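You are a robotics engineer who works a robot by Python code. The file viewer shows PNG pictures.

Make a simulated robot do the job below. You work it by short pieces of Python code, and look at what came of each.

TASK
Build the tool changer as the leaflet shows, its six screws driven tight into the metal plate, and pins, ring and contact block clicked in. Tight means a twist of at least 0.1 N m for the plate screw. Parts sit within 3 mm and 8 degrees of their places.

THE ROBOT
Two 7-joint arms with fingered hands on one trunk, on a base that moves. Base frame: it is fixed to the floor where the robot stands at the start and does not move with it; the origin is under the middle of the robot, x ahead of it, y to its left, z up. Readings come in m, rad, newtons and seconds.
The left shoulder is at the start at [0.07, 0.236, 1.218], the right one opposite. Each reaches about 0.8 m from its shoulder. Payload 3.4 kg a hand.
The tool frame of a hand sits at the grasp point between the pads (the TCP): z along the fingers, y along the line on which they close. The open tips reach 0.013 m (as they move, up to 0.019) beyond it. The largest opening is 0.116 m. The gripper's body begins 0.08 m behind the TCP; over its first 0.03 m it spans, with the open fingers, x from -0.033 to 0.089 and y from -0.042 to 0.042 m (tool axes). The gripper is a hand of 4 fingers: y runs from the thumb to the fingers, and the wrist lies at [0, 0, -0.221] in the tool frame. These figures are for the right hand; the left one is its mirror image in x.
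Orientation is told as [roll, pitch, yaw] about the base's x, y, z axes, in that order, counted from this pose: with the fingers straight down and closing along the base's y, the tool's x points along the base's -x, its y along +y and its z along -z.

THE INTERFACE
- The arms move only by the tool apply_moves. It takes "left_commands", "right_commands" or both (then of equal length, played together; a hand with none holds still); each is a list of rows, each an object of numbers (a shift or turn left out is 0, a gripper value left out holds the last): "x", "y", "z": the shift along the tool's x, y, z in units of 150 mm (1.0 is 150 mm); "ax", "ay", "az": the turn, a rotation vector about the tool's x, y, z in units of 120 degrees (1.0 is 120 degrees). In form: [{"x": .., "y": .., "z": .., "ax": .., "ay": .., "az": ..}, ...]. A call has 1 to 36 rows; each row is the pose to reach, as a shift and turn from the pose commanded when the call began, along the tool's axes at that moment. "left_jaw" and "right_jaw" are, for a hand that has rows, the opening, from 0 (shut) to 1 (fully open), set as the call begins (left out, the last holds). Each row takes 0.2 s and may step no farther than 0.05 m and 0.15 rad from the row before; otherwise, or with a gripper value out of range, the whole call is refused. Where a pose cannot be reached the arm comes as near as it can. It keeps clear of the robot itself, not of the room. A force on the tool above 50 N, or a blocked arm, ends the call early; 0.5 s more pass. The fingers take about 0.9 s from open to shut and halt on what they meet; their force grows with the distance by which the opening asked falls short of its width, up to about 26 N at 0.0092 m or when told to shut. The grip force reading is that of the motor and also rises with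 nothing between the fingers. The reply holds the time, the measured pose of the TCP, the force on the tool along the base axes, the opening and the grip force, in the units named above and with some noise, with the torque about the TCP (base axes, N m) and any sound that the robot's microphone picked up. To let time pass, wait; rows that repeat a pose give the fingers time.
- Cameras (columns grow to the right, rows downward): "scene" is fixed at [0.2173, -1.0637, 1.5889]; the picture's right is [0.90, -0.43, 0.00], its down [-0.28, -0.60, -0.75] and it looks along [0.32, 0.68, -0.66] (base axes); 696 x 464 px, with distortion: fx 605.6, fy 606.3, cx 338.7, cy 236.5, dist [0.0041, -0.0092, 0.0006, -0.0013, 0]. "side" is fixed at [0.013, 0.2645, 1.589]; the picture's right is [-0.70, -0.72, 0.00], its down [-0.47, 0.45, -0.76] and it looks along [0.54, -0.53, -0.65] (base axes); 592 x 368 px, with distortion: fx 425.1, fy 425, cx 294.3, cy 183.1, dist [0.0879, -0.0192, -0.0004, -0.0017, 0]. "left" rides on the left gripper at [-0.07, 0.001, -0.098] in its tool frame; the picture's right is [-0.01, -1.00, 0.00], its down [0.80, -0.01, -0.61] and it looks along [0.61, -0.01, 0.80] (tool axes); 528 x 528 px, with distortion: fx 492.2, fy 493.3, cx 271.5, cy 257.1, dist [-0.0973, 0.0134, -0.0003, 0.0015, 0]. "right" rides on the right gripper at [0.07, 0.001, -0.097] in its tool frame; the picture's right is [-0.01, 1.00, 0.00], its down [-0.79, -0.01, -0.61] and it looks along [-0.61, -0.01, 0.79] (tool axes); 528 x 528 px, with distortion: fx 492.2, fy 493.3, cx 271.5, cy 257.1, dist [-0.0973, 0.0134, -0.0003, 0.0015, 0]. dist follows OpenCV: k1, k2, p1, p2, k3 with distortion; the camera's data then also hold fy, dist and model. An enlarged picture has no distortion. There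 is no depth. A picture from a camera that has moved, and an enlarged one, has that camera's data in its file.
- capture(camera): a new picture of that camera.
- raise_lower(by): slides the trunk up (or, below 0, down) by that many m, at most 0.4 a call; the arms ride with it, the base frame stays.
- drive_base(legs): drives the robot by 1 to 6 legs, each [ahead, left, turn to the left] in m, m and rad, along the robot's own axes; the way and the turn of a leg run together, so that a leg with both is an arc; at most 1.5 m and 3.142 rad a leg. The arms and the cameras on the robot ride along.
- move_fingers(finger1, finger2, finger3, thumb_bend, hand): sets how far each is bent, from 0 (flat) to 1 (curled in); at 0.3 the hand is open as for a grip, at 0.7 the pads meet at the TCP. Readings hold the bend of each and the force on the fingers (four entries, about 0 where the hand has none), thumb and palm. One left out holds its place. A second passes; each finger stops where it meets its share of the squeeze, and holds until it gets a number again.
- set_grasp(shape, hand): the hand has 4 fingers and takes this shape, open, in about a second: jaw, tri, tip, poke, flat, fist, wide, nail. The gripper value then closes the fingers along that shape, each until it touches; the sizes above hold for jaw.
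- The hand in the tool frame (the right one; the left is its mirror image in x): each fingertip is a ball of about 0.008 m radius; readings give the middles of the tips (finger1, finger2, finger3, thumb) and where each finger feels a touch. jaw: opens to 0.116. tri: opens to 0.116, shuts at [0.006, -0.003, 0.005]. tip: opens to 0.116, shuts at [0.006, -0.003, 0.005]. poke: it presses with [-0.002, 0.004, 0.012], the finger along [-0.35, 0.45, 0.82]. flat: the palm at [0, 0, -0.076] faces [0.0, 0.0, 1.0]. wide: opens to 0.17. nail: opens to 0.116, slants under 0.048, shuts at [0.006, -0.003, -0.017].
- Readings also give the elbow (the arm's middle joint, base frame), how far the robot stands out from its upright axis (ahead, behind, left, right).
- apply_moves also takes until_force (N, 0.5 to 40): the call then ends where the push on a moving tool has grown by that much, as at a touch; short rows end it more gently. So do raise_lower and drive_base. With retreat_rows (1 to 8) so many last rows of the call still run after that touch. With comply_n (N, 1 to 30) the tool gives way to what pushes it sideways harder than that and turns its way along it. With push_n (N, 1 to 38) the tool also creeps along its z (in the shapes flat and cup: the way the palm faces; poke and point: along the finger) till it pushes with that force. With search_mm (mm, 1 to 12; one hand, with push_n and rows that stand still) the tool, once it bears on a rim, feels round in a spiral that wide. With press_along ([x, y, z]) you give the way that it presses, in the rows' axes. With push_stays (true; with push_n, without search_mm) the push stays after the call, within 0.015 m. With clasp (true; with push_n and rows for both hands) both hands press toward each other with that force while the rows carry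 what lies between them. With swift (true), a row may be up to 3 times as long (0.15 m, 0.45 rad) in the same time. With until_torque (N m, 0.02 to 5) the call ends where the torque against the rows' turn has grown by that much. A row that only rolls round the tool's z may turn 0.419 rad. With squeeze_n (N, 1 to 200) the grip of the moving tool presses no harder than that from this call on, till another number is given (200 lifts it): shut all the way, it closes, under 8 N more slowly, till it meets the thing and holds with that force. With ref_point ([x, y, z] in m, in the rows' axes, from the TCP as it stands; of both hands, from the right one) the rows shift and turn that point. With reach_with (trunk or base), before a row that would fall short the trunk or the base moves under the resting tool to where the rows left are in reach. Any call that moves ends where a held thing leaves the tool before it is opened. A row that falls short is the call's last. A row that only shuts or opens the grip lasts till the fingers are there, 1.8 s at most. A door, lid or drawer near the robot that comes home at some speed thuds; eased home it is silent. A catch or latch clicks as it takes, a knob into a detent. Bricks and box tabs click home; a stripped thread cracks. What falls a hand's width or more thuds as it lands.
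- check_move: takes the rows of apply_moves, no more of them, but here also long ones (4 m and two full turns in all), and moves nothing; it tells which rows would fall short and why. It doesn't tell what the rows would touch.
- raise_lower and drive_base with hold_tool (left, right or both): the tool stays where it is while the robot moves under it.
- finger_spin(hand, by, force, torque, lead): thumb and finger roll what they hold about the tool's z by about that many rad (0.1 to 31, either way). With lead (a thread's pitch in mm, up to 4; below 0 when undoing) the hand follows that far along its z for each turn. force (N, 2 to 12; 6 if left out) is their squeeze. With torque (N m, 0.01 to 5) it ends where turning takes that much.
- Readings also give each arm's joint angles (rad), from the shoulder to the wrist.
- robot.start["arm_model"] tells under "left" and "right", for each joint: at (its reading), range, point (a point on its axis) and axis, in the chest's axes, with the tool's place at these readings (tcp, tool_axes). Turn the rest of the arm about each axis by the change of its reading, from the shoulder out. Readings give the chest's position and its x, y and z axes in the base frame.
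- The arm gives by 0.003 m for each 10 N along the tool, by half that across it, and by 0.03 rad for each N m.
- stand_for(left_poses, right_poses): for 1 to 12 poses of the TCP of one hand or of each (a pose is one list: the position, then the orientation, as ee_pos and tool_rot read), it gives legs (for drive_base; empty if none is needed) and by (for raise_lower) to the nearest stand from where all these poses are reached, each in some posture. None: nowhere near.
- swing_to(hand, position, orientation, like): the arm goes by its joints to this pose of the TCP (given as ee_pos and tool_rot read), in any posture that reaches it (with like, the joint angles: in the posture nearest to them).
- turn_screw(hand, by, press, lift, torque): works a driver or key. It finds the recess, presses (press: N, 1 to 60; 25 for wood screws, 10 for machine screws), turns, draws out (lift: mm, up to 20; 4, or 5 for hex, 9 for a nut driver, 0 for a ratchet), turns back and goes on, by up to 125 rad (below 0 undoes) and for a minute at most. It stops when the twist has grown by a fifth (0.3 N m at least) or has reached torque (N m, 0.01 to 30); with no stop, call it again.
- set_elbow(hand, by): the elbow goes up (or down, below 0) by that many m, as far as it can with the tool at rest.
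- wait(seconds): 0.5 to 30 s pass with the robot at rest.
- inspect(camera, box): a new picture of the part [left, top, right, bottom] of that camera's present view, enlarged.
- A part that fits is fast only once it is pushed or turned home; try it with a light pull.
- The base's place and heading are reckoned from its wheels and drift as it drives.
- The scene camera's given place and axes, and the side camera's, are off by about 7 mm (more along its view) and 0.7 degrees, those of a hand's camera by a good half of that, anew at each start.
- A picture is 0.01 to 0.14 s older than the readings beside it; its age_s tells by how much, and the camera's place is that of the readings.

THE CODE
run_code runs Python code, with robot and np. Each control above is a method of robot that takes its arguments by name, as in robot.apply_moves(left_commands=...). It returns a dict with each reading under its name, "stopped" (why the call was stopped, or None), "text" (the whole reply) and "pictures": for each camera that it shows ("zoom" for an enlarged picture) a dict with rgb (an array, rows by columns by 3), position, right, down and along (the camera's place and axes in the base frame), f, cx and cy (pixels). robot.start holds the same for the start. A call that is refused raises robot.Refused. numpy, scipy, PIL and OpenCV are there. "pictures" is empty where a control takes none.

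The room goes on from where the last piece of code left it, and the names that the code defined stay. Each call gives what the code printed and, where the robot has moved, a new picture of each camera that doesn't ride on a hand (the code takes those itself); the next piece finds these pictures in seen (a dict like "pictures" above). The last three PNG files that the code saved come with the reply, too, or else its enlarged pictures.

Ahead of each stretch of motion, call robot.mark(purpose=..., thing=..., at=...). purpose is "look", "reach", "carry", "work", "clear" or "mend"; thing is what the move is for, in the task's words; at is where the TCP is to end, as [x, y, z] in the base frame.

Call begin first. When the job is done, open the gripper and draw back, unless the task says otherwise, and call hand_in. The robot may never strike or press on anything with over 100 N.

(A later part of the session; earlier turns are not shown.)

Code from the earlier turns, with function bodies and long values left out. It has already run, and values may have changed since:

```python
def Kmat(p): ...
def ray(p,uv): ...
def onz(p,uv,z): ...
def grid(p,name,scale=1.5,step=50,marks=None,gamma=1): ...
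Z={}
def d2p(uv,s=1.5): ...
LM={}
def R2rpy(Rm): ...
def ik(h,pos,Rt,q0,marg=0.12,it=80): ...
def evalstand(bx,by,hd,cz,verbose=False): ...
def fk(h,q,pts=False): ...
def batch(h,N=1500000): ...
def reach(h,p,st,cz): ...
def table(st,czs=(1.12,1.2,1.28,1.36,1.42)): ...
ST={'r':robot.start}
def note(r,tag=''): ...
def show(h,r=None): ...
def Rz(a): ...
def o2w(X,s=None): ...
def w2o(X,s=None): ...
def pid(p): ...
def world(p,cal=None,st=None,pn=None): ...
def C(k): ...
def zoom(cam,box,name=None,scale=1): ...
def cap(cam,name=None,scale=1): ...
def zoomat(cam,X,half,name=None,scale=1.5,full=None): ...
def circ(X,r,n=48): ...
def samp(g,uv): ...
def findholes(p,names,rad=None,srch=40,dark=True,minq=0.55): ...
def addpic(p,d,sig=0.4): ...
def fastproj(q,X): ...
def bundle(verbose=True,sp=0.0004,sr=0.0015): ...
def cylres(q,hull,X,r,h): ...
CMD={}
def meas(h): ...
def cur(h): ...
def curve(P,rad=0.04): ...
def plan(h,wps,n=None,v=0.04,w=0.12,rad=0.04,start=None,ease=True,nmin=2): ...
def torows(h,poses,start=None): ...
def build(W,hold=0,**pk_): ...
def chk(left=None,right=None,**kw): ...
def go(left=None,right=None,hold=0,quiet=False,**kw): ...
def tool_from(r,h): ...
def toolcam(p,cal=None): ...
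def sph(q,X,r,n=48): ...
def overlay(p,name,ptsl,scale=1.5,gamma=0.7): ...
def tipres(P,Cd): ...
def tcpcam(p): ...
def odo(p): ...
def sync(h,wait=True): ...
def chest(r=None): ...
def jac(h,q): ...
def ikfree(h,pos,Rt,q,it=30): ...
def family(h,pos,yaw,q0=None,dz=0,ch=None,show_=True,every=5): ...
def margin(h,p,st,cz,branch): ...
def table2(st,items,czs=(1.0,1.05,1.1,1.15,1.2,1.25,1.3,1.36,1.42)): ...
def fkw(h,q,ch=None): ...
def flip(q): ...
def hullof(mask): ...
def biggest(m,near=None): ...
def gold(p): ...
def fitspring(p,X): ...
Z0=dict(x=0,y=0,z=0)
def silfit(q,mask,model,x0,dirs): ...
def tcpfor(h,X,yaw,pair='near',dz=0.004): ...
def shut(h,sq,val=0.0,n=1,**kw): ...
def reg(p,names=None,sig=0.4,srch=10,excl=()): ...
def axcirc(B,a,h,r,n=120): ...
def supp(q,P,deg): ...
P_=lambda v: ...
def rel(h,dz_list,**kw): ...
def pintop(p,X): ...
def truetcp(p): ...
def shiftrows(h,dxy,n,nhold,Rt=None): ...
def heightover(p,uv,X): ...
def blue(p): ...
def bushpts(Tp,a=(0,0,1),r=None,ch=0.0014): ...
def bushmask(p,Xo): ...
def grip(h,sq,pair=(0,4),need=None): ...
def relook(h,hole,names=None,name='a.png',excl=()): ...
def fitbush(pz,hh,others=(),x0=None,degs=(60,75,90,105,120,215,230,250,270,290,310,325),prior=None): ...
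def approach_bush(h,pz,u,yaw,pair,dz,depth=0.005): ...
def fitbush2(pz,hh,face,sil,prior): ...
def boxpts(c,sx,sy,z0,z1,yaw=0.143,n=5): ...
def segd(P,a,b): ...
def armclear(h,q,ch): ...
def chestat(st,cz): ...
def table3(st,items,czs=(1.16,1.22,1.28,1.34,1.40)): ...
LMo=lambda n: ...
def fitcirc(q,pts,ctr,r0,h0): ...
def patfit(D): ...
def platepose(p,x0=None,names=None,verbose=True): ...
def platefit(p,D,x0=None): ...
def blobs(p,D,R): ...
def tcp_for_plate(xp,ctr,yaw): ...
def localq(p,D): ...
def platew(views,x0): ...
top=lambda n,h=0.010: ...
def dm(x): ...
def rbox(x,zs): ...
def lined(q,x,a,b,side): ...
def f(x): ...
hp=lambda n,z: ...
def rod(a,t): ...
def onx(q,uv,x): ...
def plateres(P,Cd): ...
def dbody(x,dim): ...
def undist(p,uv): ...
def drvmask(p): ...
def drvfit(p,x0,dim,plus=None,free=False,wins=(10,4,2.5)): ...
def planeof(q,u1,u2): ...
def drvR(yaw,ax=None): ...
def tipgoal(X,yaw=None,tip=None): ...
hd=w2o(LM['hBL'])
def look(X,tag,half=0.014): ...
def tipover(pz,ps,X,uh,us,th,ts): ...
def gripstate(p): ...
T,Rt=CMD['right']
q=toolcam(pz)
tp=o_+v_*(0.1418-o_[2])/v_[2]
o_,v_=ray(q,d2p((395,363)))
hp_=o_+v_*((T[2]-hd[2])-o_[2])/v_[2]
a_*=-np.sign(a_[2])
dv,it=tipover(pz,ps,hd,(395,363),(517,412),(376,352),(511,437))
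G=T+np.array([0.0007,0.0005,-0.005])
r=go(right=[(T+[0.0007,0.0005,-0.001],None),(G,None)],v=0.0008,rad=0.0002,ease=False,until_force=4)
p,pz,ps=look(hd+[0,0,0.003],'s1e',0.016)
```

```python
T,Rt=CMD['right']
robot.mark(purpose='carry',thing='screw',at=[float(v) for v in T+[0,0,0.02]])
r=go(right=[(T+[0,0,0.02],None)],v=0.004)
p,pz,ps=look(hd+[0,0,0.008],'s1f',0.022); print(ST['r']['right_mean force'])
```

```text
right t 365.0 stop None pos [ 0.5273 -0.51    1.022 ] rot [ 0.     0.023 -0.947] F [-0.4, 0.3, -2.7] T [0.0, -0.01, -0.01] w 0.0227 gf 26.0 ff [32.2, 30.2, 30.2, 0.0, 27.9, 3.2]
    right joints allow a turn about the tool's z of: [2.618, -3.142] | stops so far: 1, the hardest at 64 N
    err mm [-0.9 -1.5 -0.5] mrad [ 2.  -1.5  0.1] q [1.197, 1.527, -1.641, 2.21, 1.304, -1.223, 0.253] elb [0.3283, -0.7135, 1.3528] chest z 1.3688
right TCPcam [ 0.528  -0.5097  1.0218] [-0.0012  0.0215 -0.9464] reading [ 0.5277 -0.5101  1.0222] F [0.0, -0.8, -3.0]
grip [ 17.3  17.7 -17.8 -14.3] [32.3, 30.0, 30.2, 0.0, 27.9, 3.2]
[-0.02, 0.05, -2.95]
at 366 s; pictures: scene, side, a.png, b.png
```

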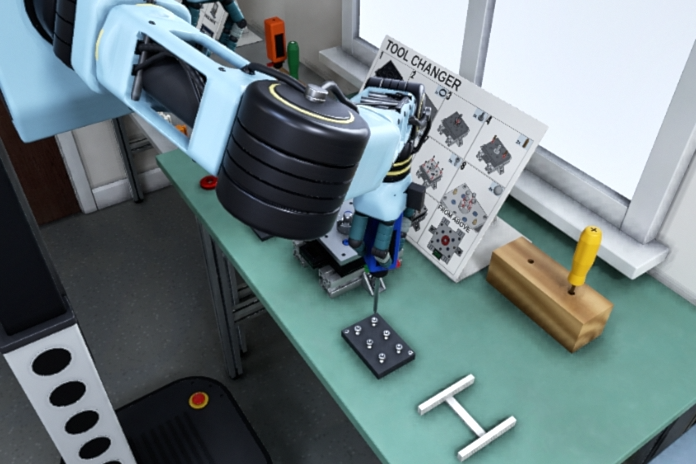

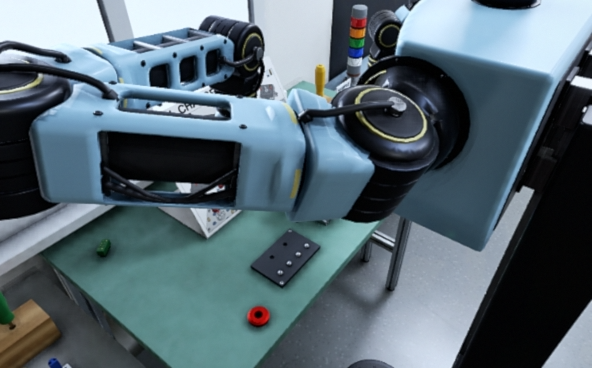

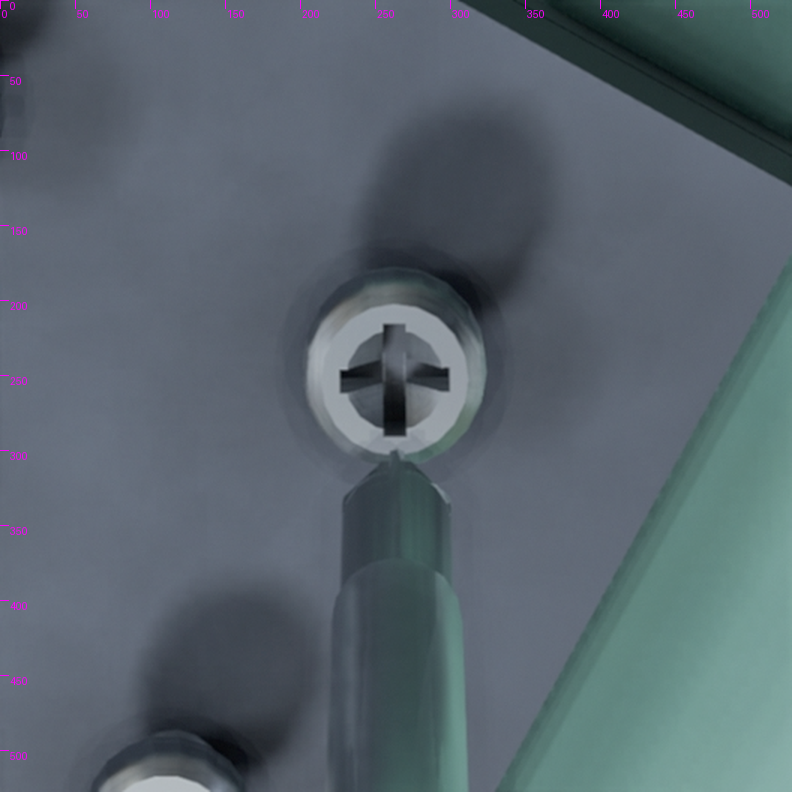

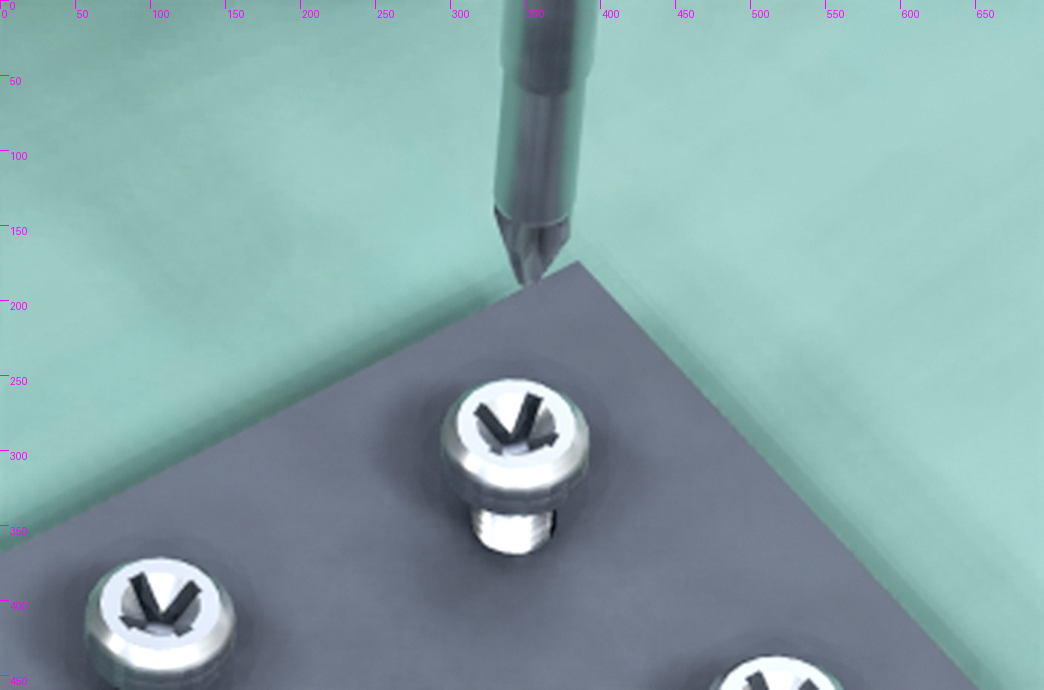

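```python
dv,it=tipover(pz,ps,hd,(394,380),(516,427),(395,456),(528,286))
for k,u in[('sc_s1c',(521,386)),('sc_s1d',(517,412)),('sc_s1e',(522,374)),('sc_s1f',(516,427))]:
    print(k,np.round((onz(odo(Z[k]),d2p(u),hd[2])-hd)*1000,2))
pl=zoomat('left',LM['hBL']+[0,0,0.006],0.03); grid(pl,'a.png',gamma=0.8)
pp=zoomat('scene',LM['hBL']+[0,0,0.10],0.04); grid(pp,'b.png',gamma=0.8)
print(robot.start['text'][:1500] if 'text' in robot.start else robot.start.keys())
print(robot.turn_screw.__doc__)
```

```text
tip-target mm [ 0.08  0.03 15.35] [0.24, 0.24] cam shifts [ 0.  -1.1] [ 0.1 -0.7] tip in tool [ -0.    1.9 141.3]
sc_s1c [ 0.02 -0.16  0.  ]
sc_s1d [-0.45 -0.61  0.  ]
sc_s1e [ 0.08 -0.04  0.  ]
sc_s1f [-0.53 -0.83  0.  ]
t: 0.0
left_ee_pos: [0.4359, -0.0462, 1.1861]
left_tool_rot: [-0.001, 0.002, -0.001]
left_force: [0.5, 0.5, 0.4]
left_wrist_torque: [0.03, 0.03, -0.04]
left_gripper_width: 0.1159
left_finger_force: 0.0
left_shape: jaw
left_bend: [0.3, 0.3, 0.3, 0.3]
left_finger forces: [0.0, 0.1, 0.0, 0.0, 0.1, 0.0]
left_fingertips: [[-0.0186, 0.0666, 0.0049], [0.0193, 0.0663, 0.005], [0.0191, -0.0656, 0.0042], [-0.0195, -0.0667, 0.0044]]
left_joint angles: [2.1, 0.08, -1.634, 1.288, -1.059, 1.696, -0.346]
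left_elbow: [0.3079, 0.2275, 1.353]
right_ee_pos: [0.3567, -0.443, 1.1689]
right_tool_rot: [0.003, 0.0, -0.001]
right_force: [0.4, -0.2, 0.5]
right_wrist_torque: [0.0, -0.01, 0.02]
right_gripper_width: 0.1161
right_finger_force: 0.1
right_shape: jaw
right_bend: [0.3, 0.3, 0.3, 0.3]
right_finger forces: [0.0, 0.0, 0.0, 0.0, 0.1, 0.0]
right_fingertips: [[0.0192, 0.0656, 0.0045], [-0.0195, 0.0663, 0.0052], [-0.0196, -0.0663, 0.0053], [0.0194, -0.0666, 0.0048]]
right_joint angles: [0.353, 1.747, 0.086, 1.864, 1.874, -1.936, -1.244]
right_elbow: [0.08, -0.5042, 1.2766]
trunk travel left (down, up): [-0.725, 0.215]
robot x, y, heading: [-0.001, -0.0009, -0.0]
stands out: [0.532, 0.263, 0.296, 0.571]
chest position: [0.0021, -0.0024, 1.219]
chest axes: [[1.0, 0.0, -0.0022], [0.0, 1.0, 0.0018], [0.0022, -0.0018, 1.0]]
None
at 366 s; pictures: a.png, b.png
```

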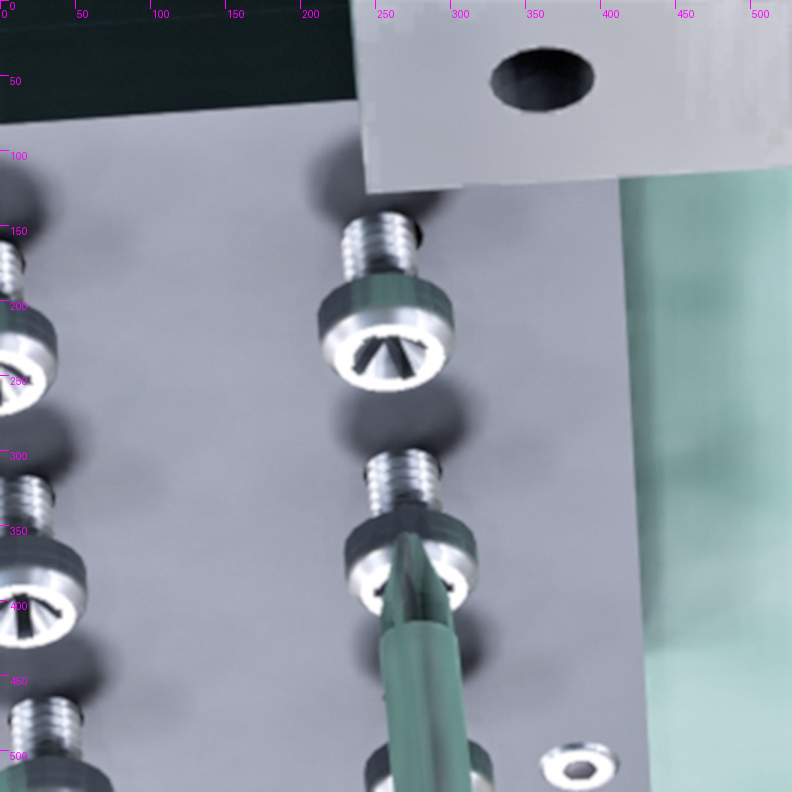

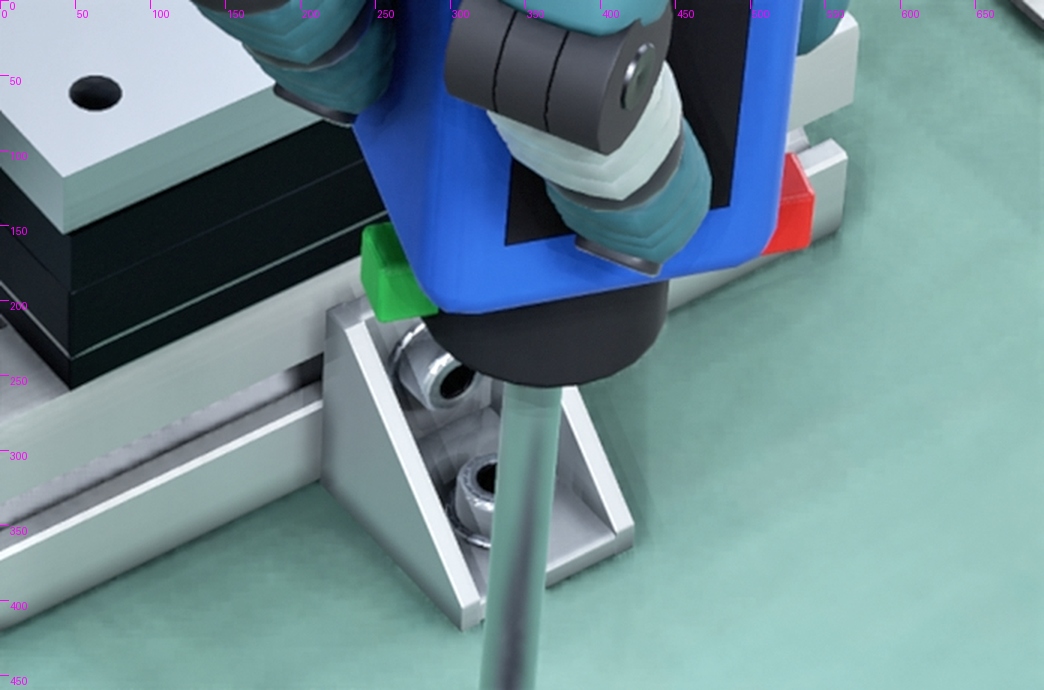

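```python
TIP=np.array([-0.0001,0.0019,0.1415]); AX=TIP-np.array([-0.0006,0.0008,0.004]); AX/=np.linalg.norm(AX)
T,Rt=CMD['right']; print('shaft',Rt@AX)
YS=-0.947
tipnow=hd+np.array([-0.00045,-0.0008,0.01535]); Tn=tipnow-Rt@TIP; CMD['right']=(Tn,Rt)
G,rp=tipgoal(hd+[-0.0003,-0.0005,0.001])
robot.mark(purpose='mend',thing='screw',at=[float(v) for v in G])
r=go(right=[(G,rp)],v=0.005)
p,pz,ps=look(hd+[0,0,0.003],'s1g',0.016)
```

```text
shaft [-0.0092  0.0244 -0.9997]
right t 366.9 stop None pos [ 0.5259 -0.5064  1.0062] rot [-0.005  0.003 -0.947] F [-0.2, -0.6, -4.0] T [0.0, 0.03, -0.03] w 0.0227 gf 26.0 ff [32.3, 30.1, 30.2, 0.0, 27.9, 3.2]
    right joints allow a turn about the tool's z of: [2.618, -3.316] | stops so far: 1, the hardest at 64 N
    err mm [ 0.1 -0.4 -0.8] mrad [ 7.1  1.4 -0. ] q [1.171, 1.492, -1.658, 2.199, 1.244, -1.204, 0.297] elb [0.3342, -0.7107, 1.3477] chest z 1.3688
right TCPcam [ 0.5273 -0.507   1.0068] [-0.0045  0.0005 -0.9462] reading [ 0.5259 -0.5063  1.006 ] F [0.2, -0.6, -2.7]
grip [ 17.3  17.7 -17.8 -14.3] [32.3, 30.0, 30.1, 0.1, 28.0, 3.1]
at 367 s; pictures: scene, side, a.png, b.png
```

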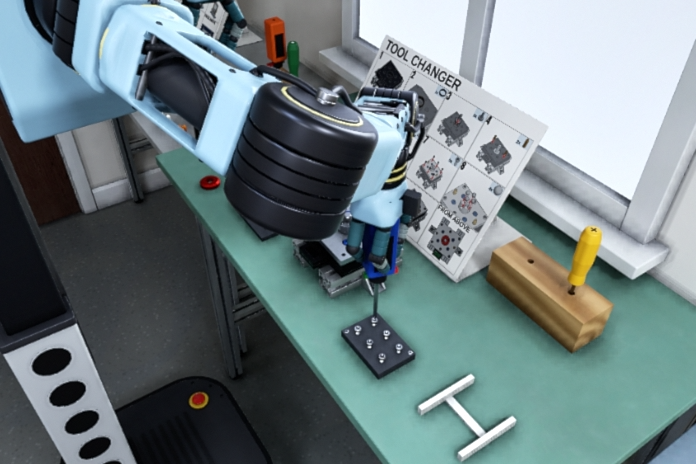

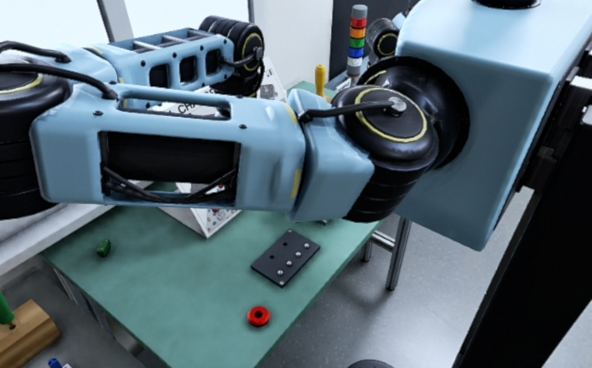

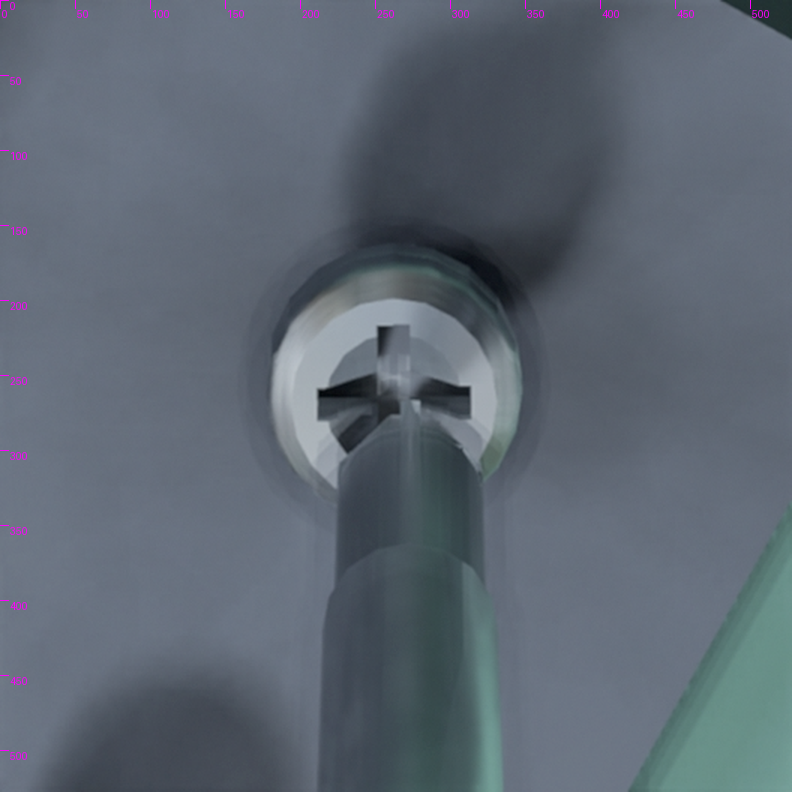

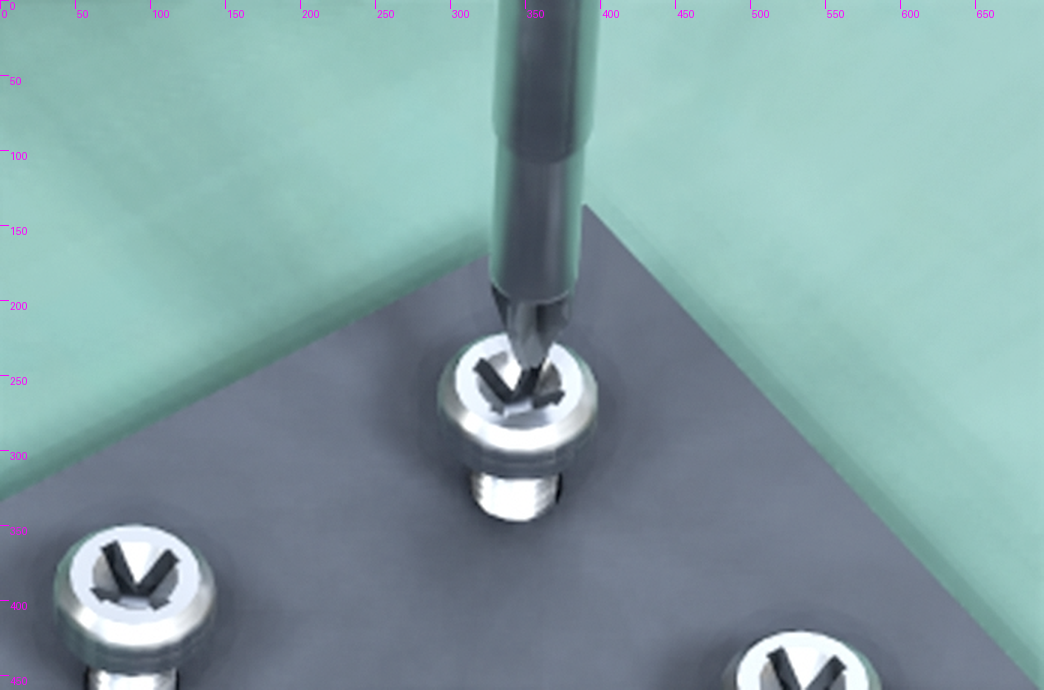

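```python
r=rel('right',[0.0015,0.003,0.0045,0.006,0.006,0.006]); print(r.get('right_mean force'))
p,pz,ps=look(hd+[0,0,0.003],'s1h',0.016); print(ST['r']['right_mean force'])
pl=zoomat('left',LM['hBL']+[0,0,0.002],0.02); grid(pl,'c.png',gamma=0.8)
```

```text
right t 368.7 stop None pos [ 0.5256 -0.5065  1.0017] rot [-0.003  0.003 -0.947] F [0.1, 0.4, -1.6] T [0.02, 0.02, -0.01] w 0.0227 gf 25.6 ff [32.3, 30.1, 30.4, 0.1, 28.2, 3.3]
    right joints allow a turn about the tool's z of: [2.618, -3.316] | stops so far: 1, the hardest at 64 N
[0.58, -0.02, -2.44]
right TCPcam [ 0.5268 -0.507   1.002 ] [-0.0052 -0.0006 -0.9469] reading [ 0.5257 -0.5066  1.0017] F [-0.8, -0.2, -1.7]
grip [ 17.3  17.7 -17.8 -14.3] [32.3, 30.1, 30.3, 0.0, 28.2, 3.4]
[-0.2, -0.03, -1.72]
at 369 s; pictures: scene, side, a.png, b.png, c.png
```

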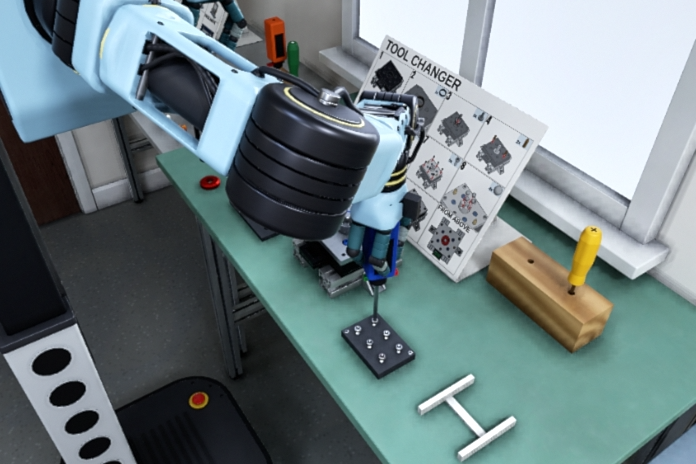

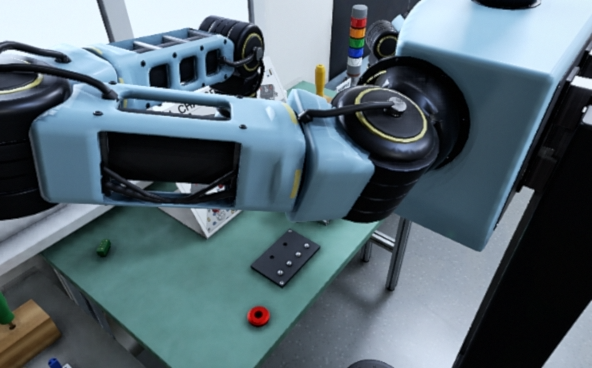

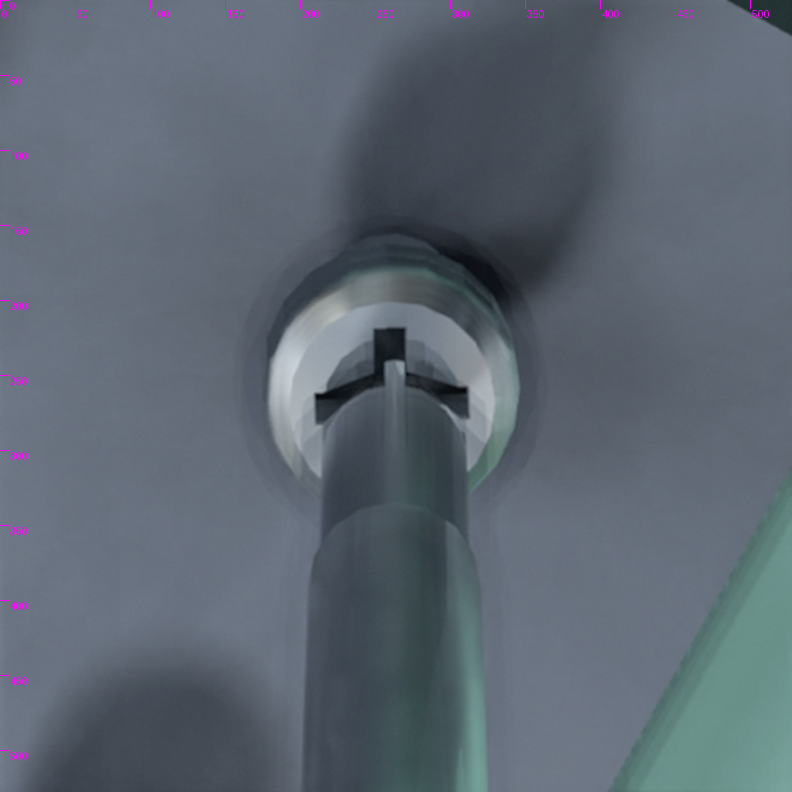

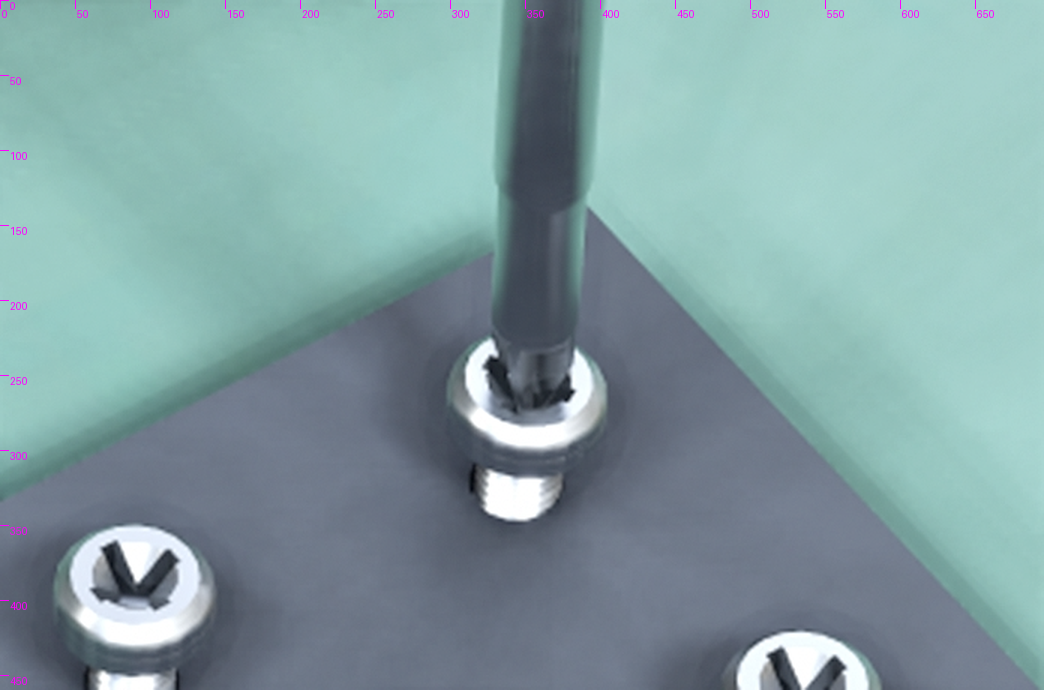

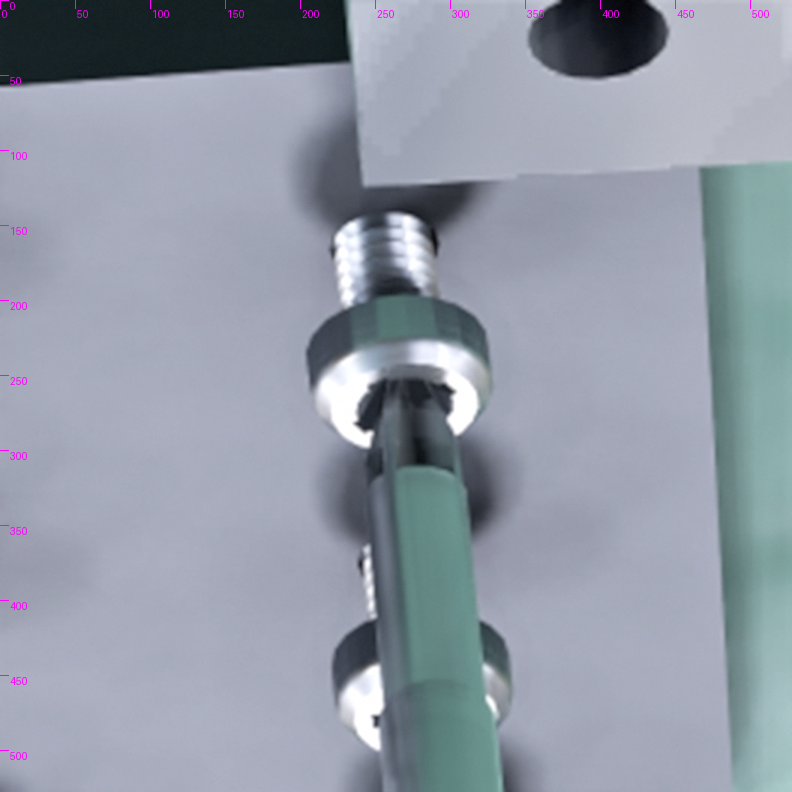

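```python
r=note(robot.apply_moves(right_commands=[Z0]*5,push_n=5)); CMD['right']=None; show('right'); print(r.get('right_mean force'))
p,pz,ps=look(hd+[0,0,0.003],'s1i',0.016); print(ST['r']['right_mean force'])
pl=zoomat('left',LM['hBL']+[0,0,0.002],0.02); grid(pl,'c.png',gamma=0.8)
```

```text
right t 370.4 stop None pos [ 0.5252 -0.5061  1.0015] rot [-0.003  0.001 -0.947] F [0.3, 0.4, 1.5] T [0.01, -0.03, 0.01] w 0.0227 gf 26.0 ff [32.5, 30.3, 30.5, 0.0, 28.4, 4.0]
    right joints allow a turn about the tool's z of: [2.618, -3.316] | stops so far: 1, the hardest at 64 N
[0.01, -0.13, 0.75]
right TCPcam [ 0.5263 -0.5069  1.0027] [-0.006  -0.0003 -0.9462] reading [ 0.5252 -0.5061  1.0015] F [-0.3, 0.2, 1.7]
grip [ 17.3  17.7 -17.8 -14.3] [32.5, 30.4, 30.6, 0.0, 28.4, 4.0]
[-0.18, -0.06, 2.0]
at 371 s; pictures: scene, side, a.png, b.png, c.png
```

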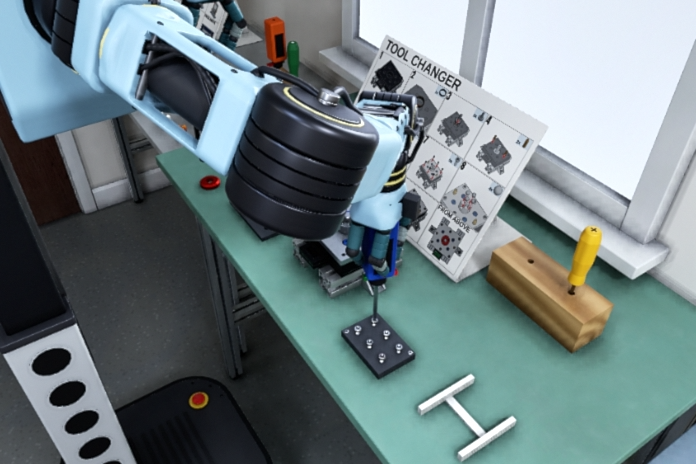

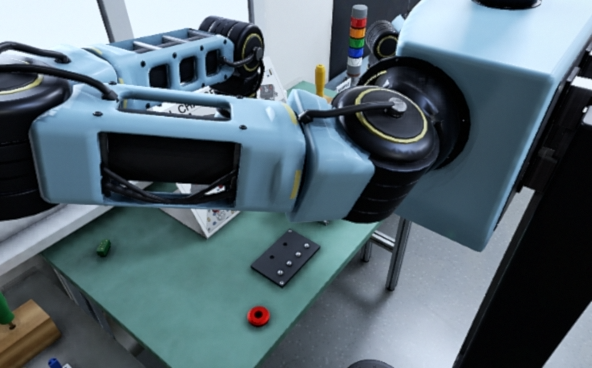

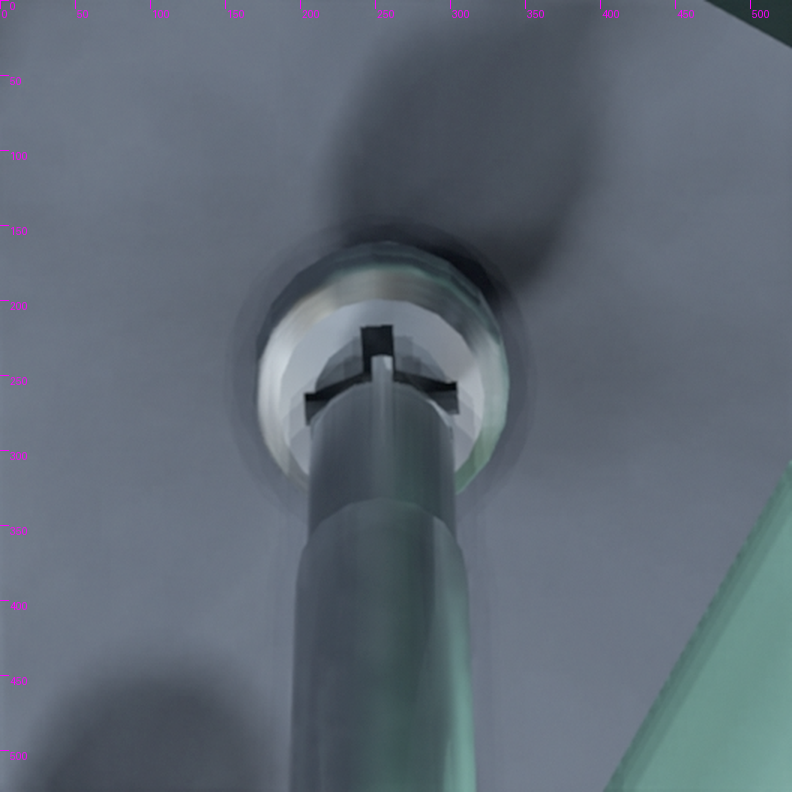

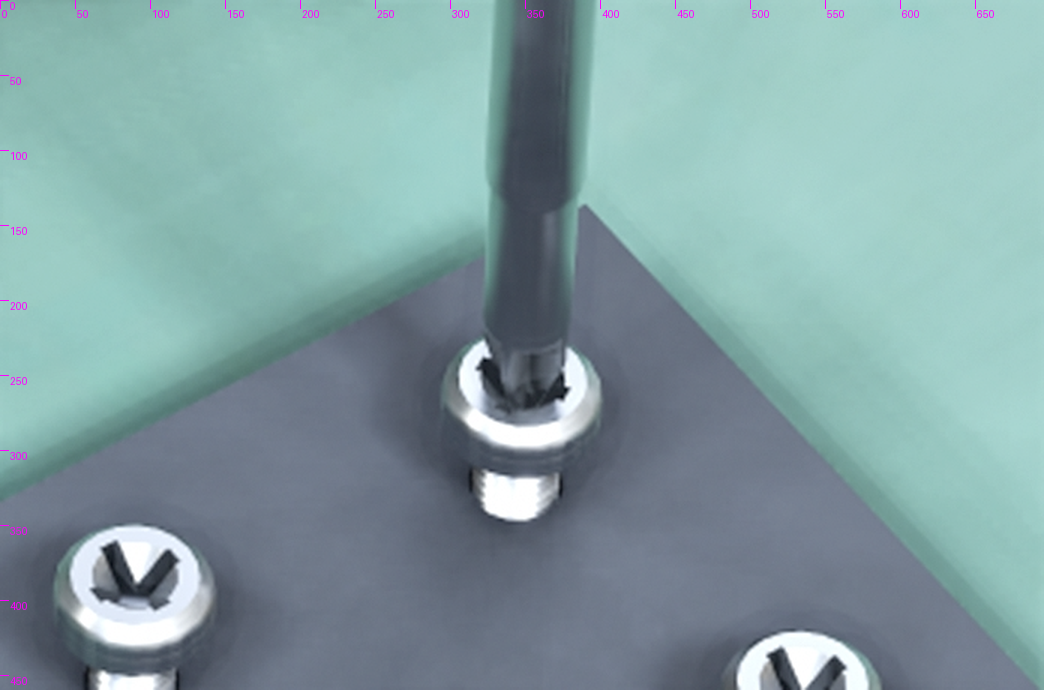

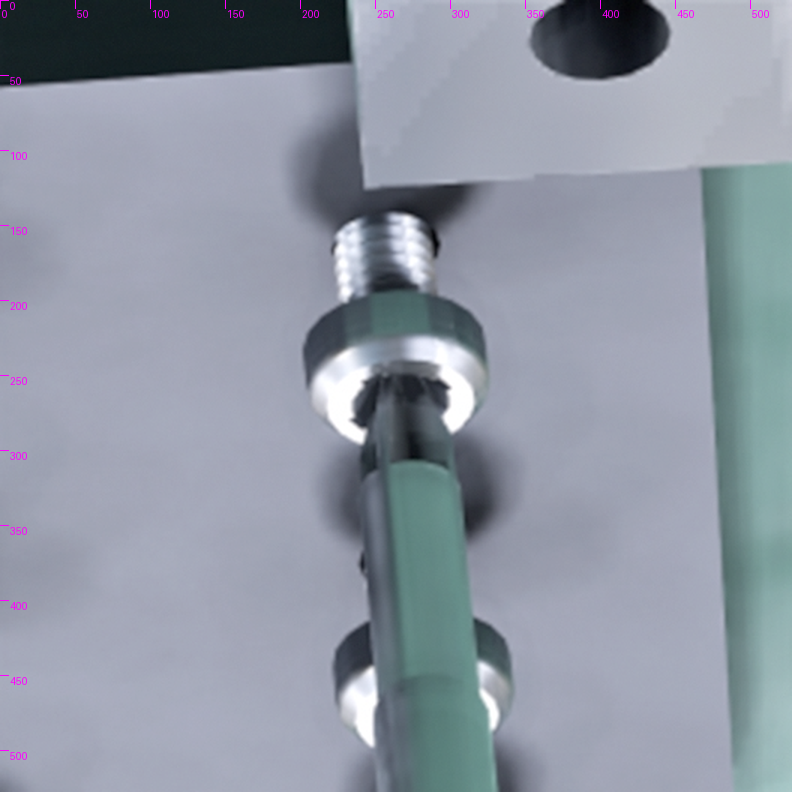

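```python
robot.mark(purpose='carry',thing='screw',at=[0.526,-0.506,1.009])
r=note(robot.raise_lower(by=0.009)); CMD['right']=None; CMD['left']=None; show('right')
p,pz,ps=look(hd+[0,0,0.003],'s1j',0.016); print(ST['r']['right_mean force'])
pl=zoomat('left',LM['hBL']+[0,0,0.002],0.02); grid(pl,'c.png',gamma=0.8)
```

```text
right t 371.9 stop None pos [ 0.5266 -0.5067  1.0087] rot [-0.003  0.003 -0.947] F [0.1, -0.2, -2.5] T [0.01, 0.01, 0.01] w 0.0227 gf 26.4 ff [32.3, 30.2, 30.4, 0.0, 28.1, 3.3]
    stops so far: 1, the hardest at 64 N
right TCPcam [ 0.5277 -0.5067  1.0107] [-0.0043  0.0001 -0.9478] reading [ 0.527  -0.5068  1.0088] F [0.1, 0.1, -3.6]
grip [ 17.3  17.7 -17.8 -14.3] [32.2, 30.2, 30.3, 0.0, 28.2, 3.1]
[-0.25, 0.16, -2.99]
at 372 s; pictures: scene, side, a.png, b.png, c.png
```

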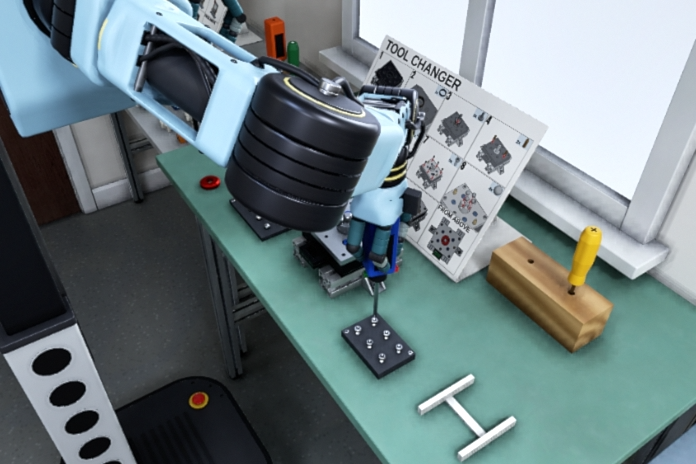

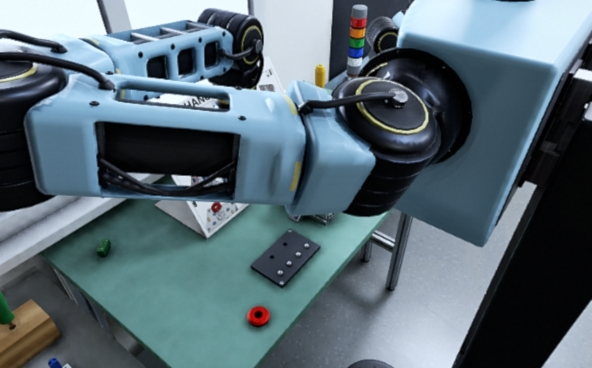

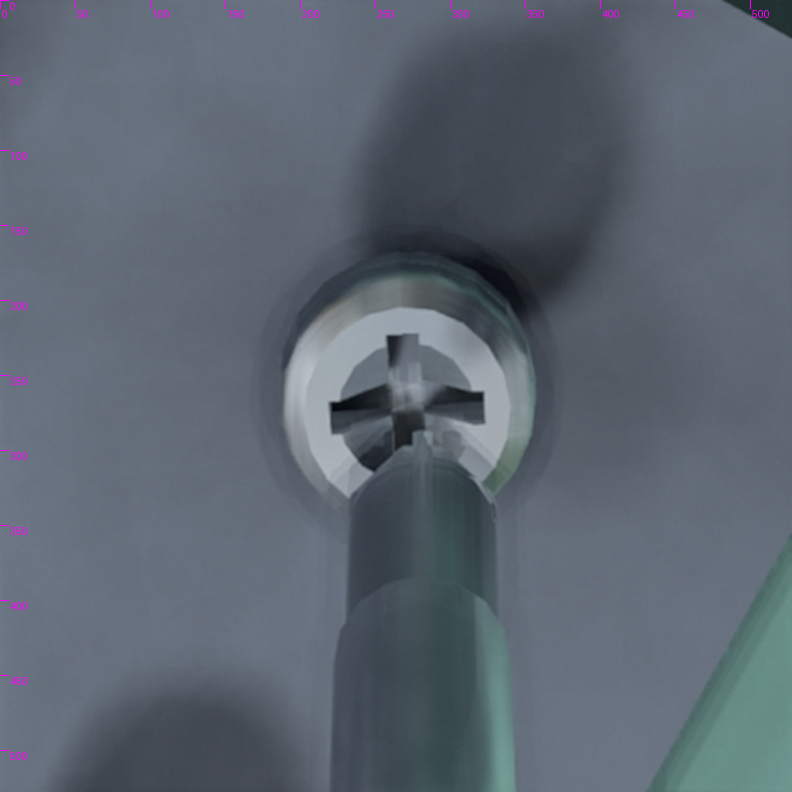

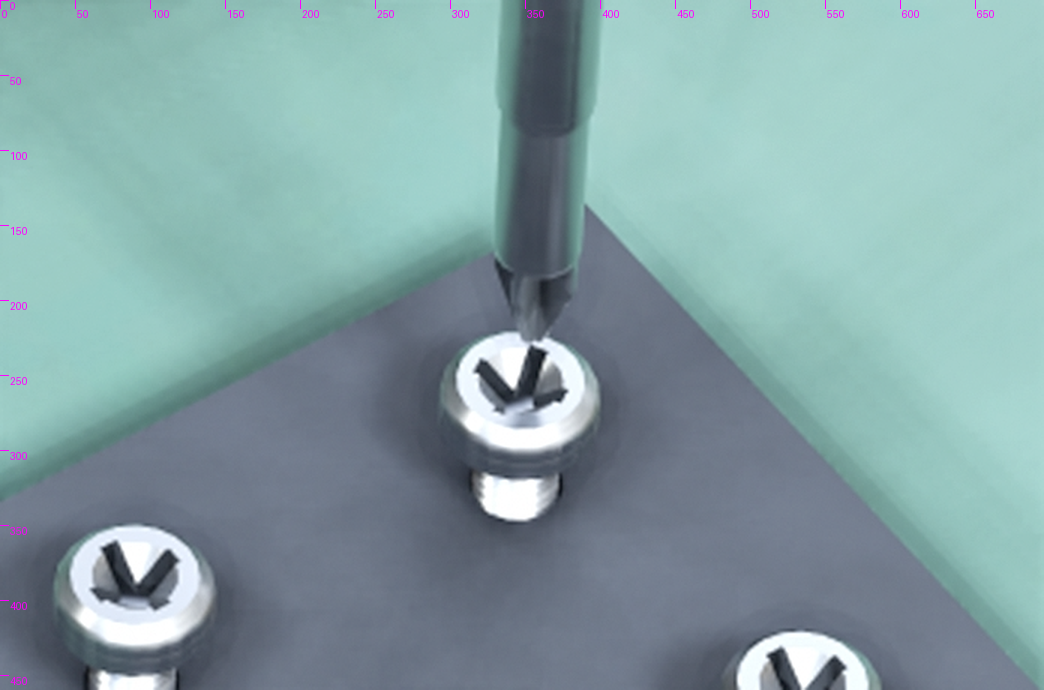

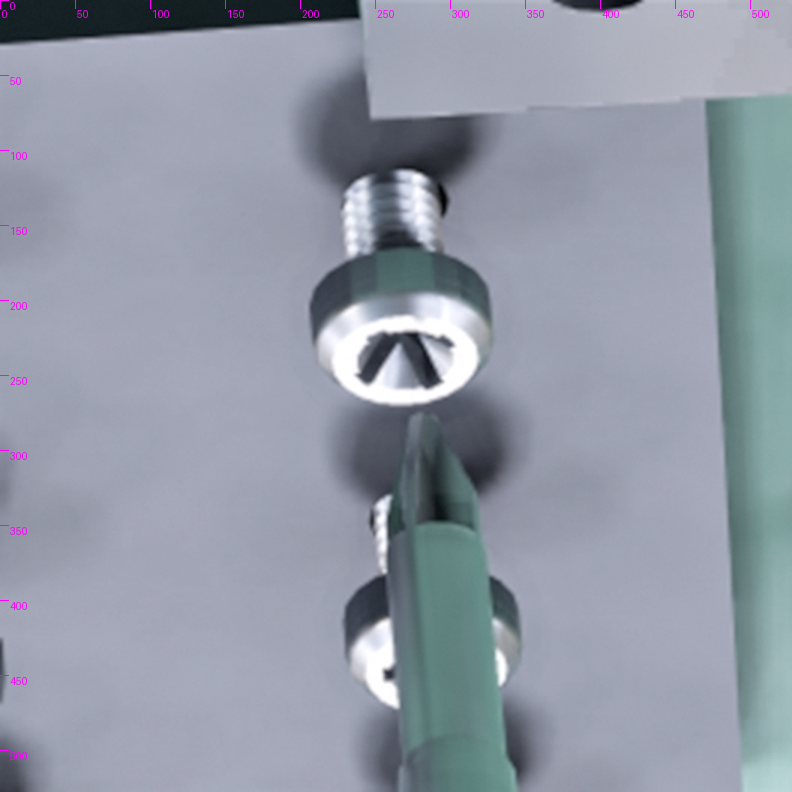

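```python
robot.mark(purpose='mend',thing='screw',at=[0.526,-0.506,1.0015])
T,Rt=CMD['right']; d=Rt.T@np.array([-0.0005,0.0002,0])
rows=[dict(x=float(d[0]/0.15),y=float(d[1]/0.15),z=z/0.15) for z in(0.003,0.006,0.008)]
r=note(robot.apply_moves(right_commands=rows)); CMD['right']=None; show('right')
r=note(robot.apply_moves(right_commands=[Z0]*6,push_n=11)); show('right'); print(r.get('right_mean force'))
pl=zoomat('left',LM['hBL']+[0,0,0.002],0.02); grid(pl,'c.png',gamma=0.8)
pz=zoomat('right',LM['hBL']+[0,0,0.002],0.016); grid(pz,'a.png',gamma=0.8)
ps=zoomat('scene',LM['hBL']+[0,0,0.003],0.018); grid(ps,'b.png',gamma=0.8)
```

```text
right t 373.4 stop None pos [ 0.526  -0.5069  1.0022] rot [-0.003  0.001 -0.947] F [-0.1, -0.7, -3.0] T [0.0, 0.03, -0.04] w 0.0227 gf 26.1 ff [32.3, 30.5, 30.3, 0.0, 28.3, 3.4]
    right joints allow a turn about the tool's z of: [2.618, -3.316] | stops so far: 1, the hardest at 64 N
right t 374.8 stop None pos [ 0.5256 -0.5059  1.0022] rot [-0.001 -0.004 -0.947] F [0.3, -0.8, 6.9] T [-0.04, -0.02, 0.04] w 0.0228 gf 25.9 ff [33.0, 31.5, 31.5, 0.0, 29.1, 5.0]
    right joints allow a turn about the tool's z of: [2.618, -3.316] | stops so far: 1, the hardest at 64 N
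[-0.1, -0.21, 5.95]
at 379 s; pictures: scene, side, c.png, a.png, b.png
```

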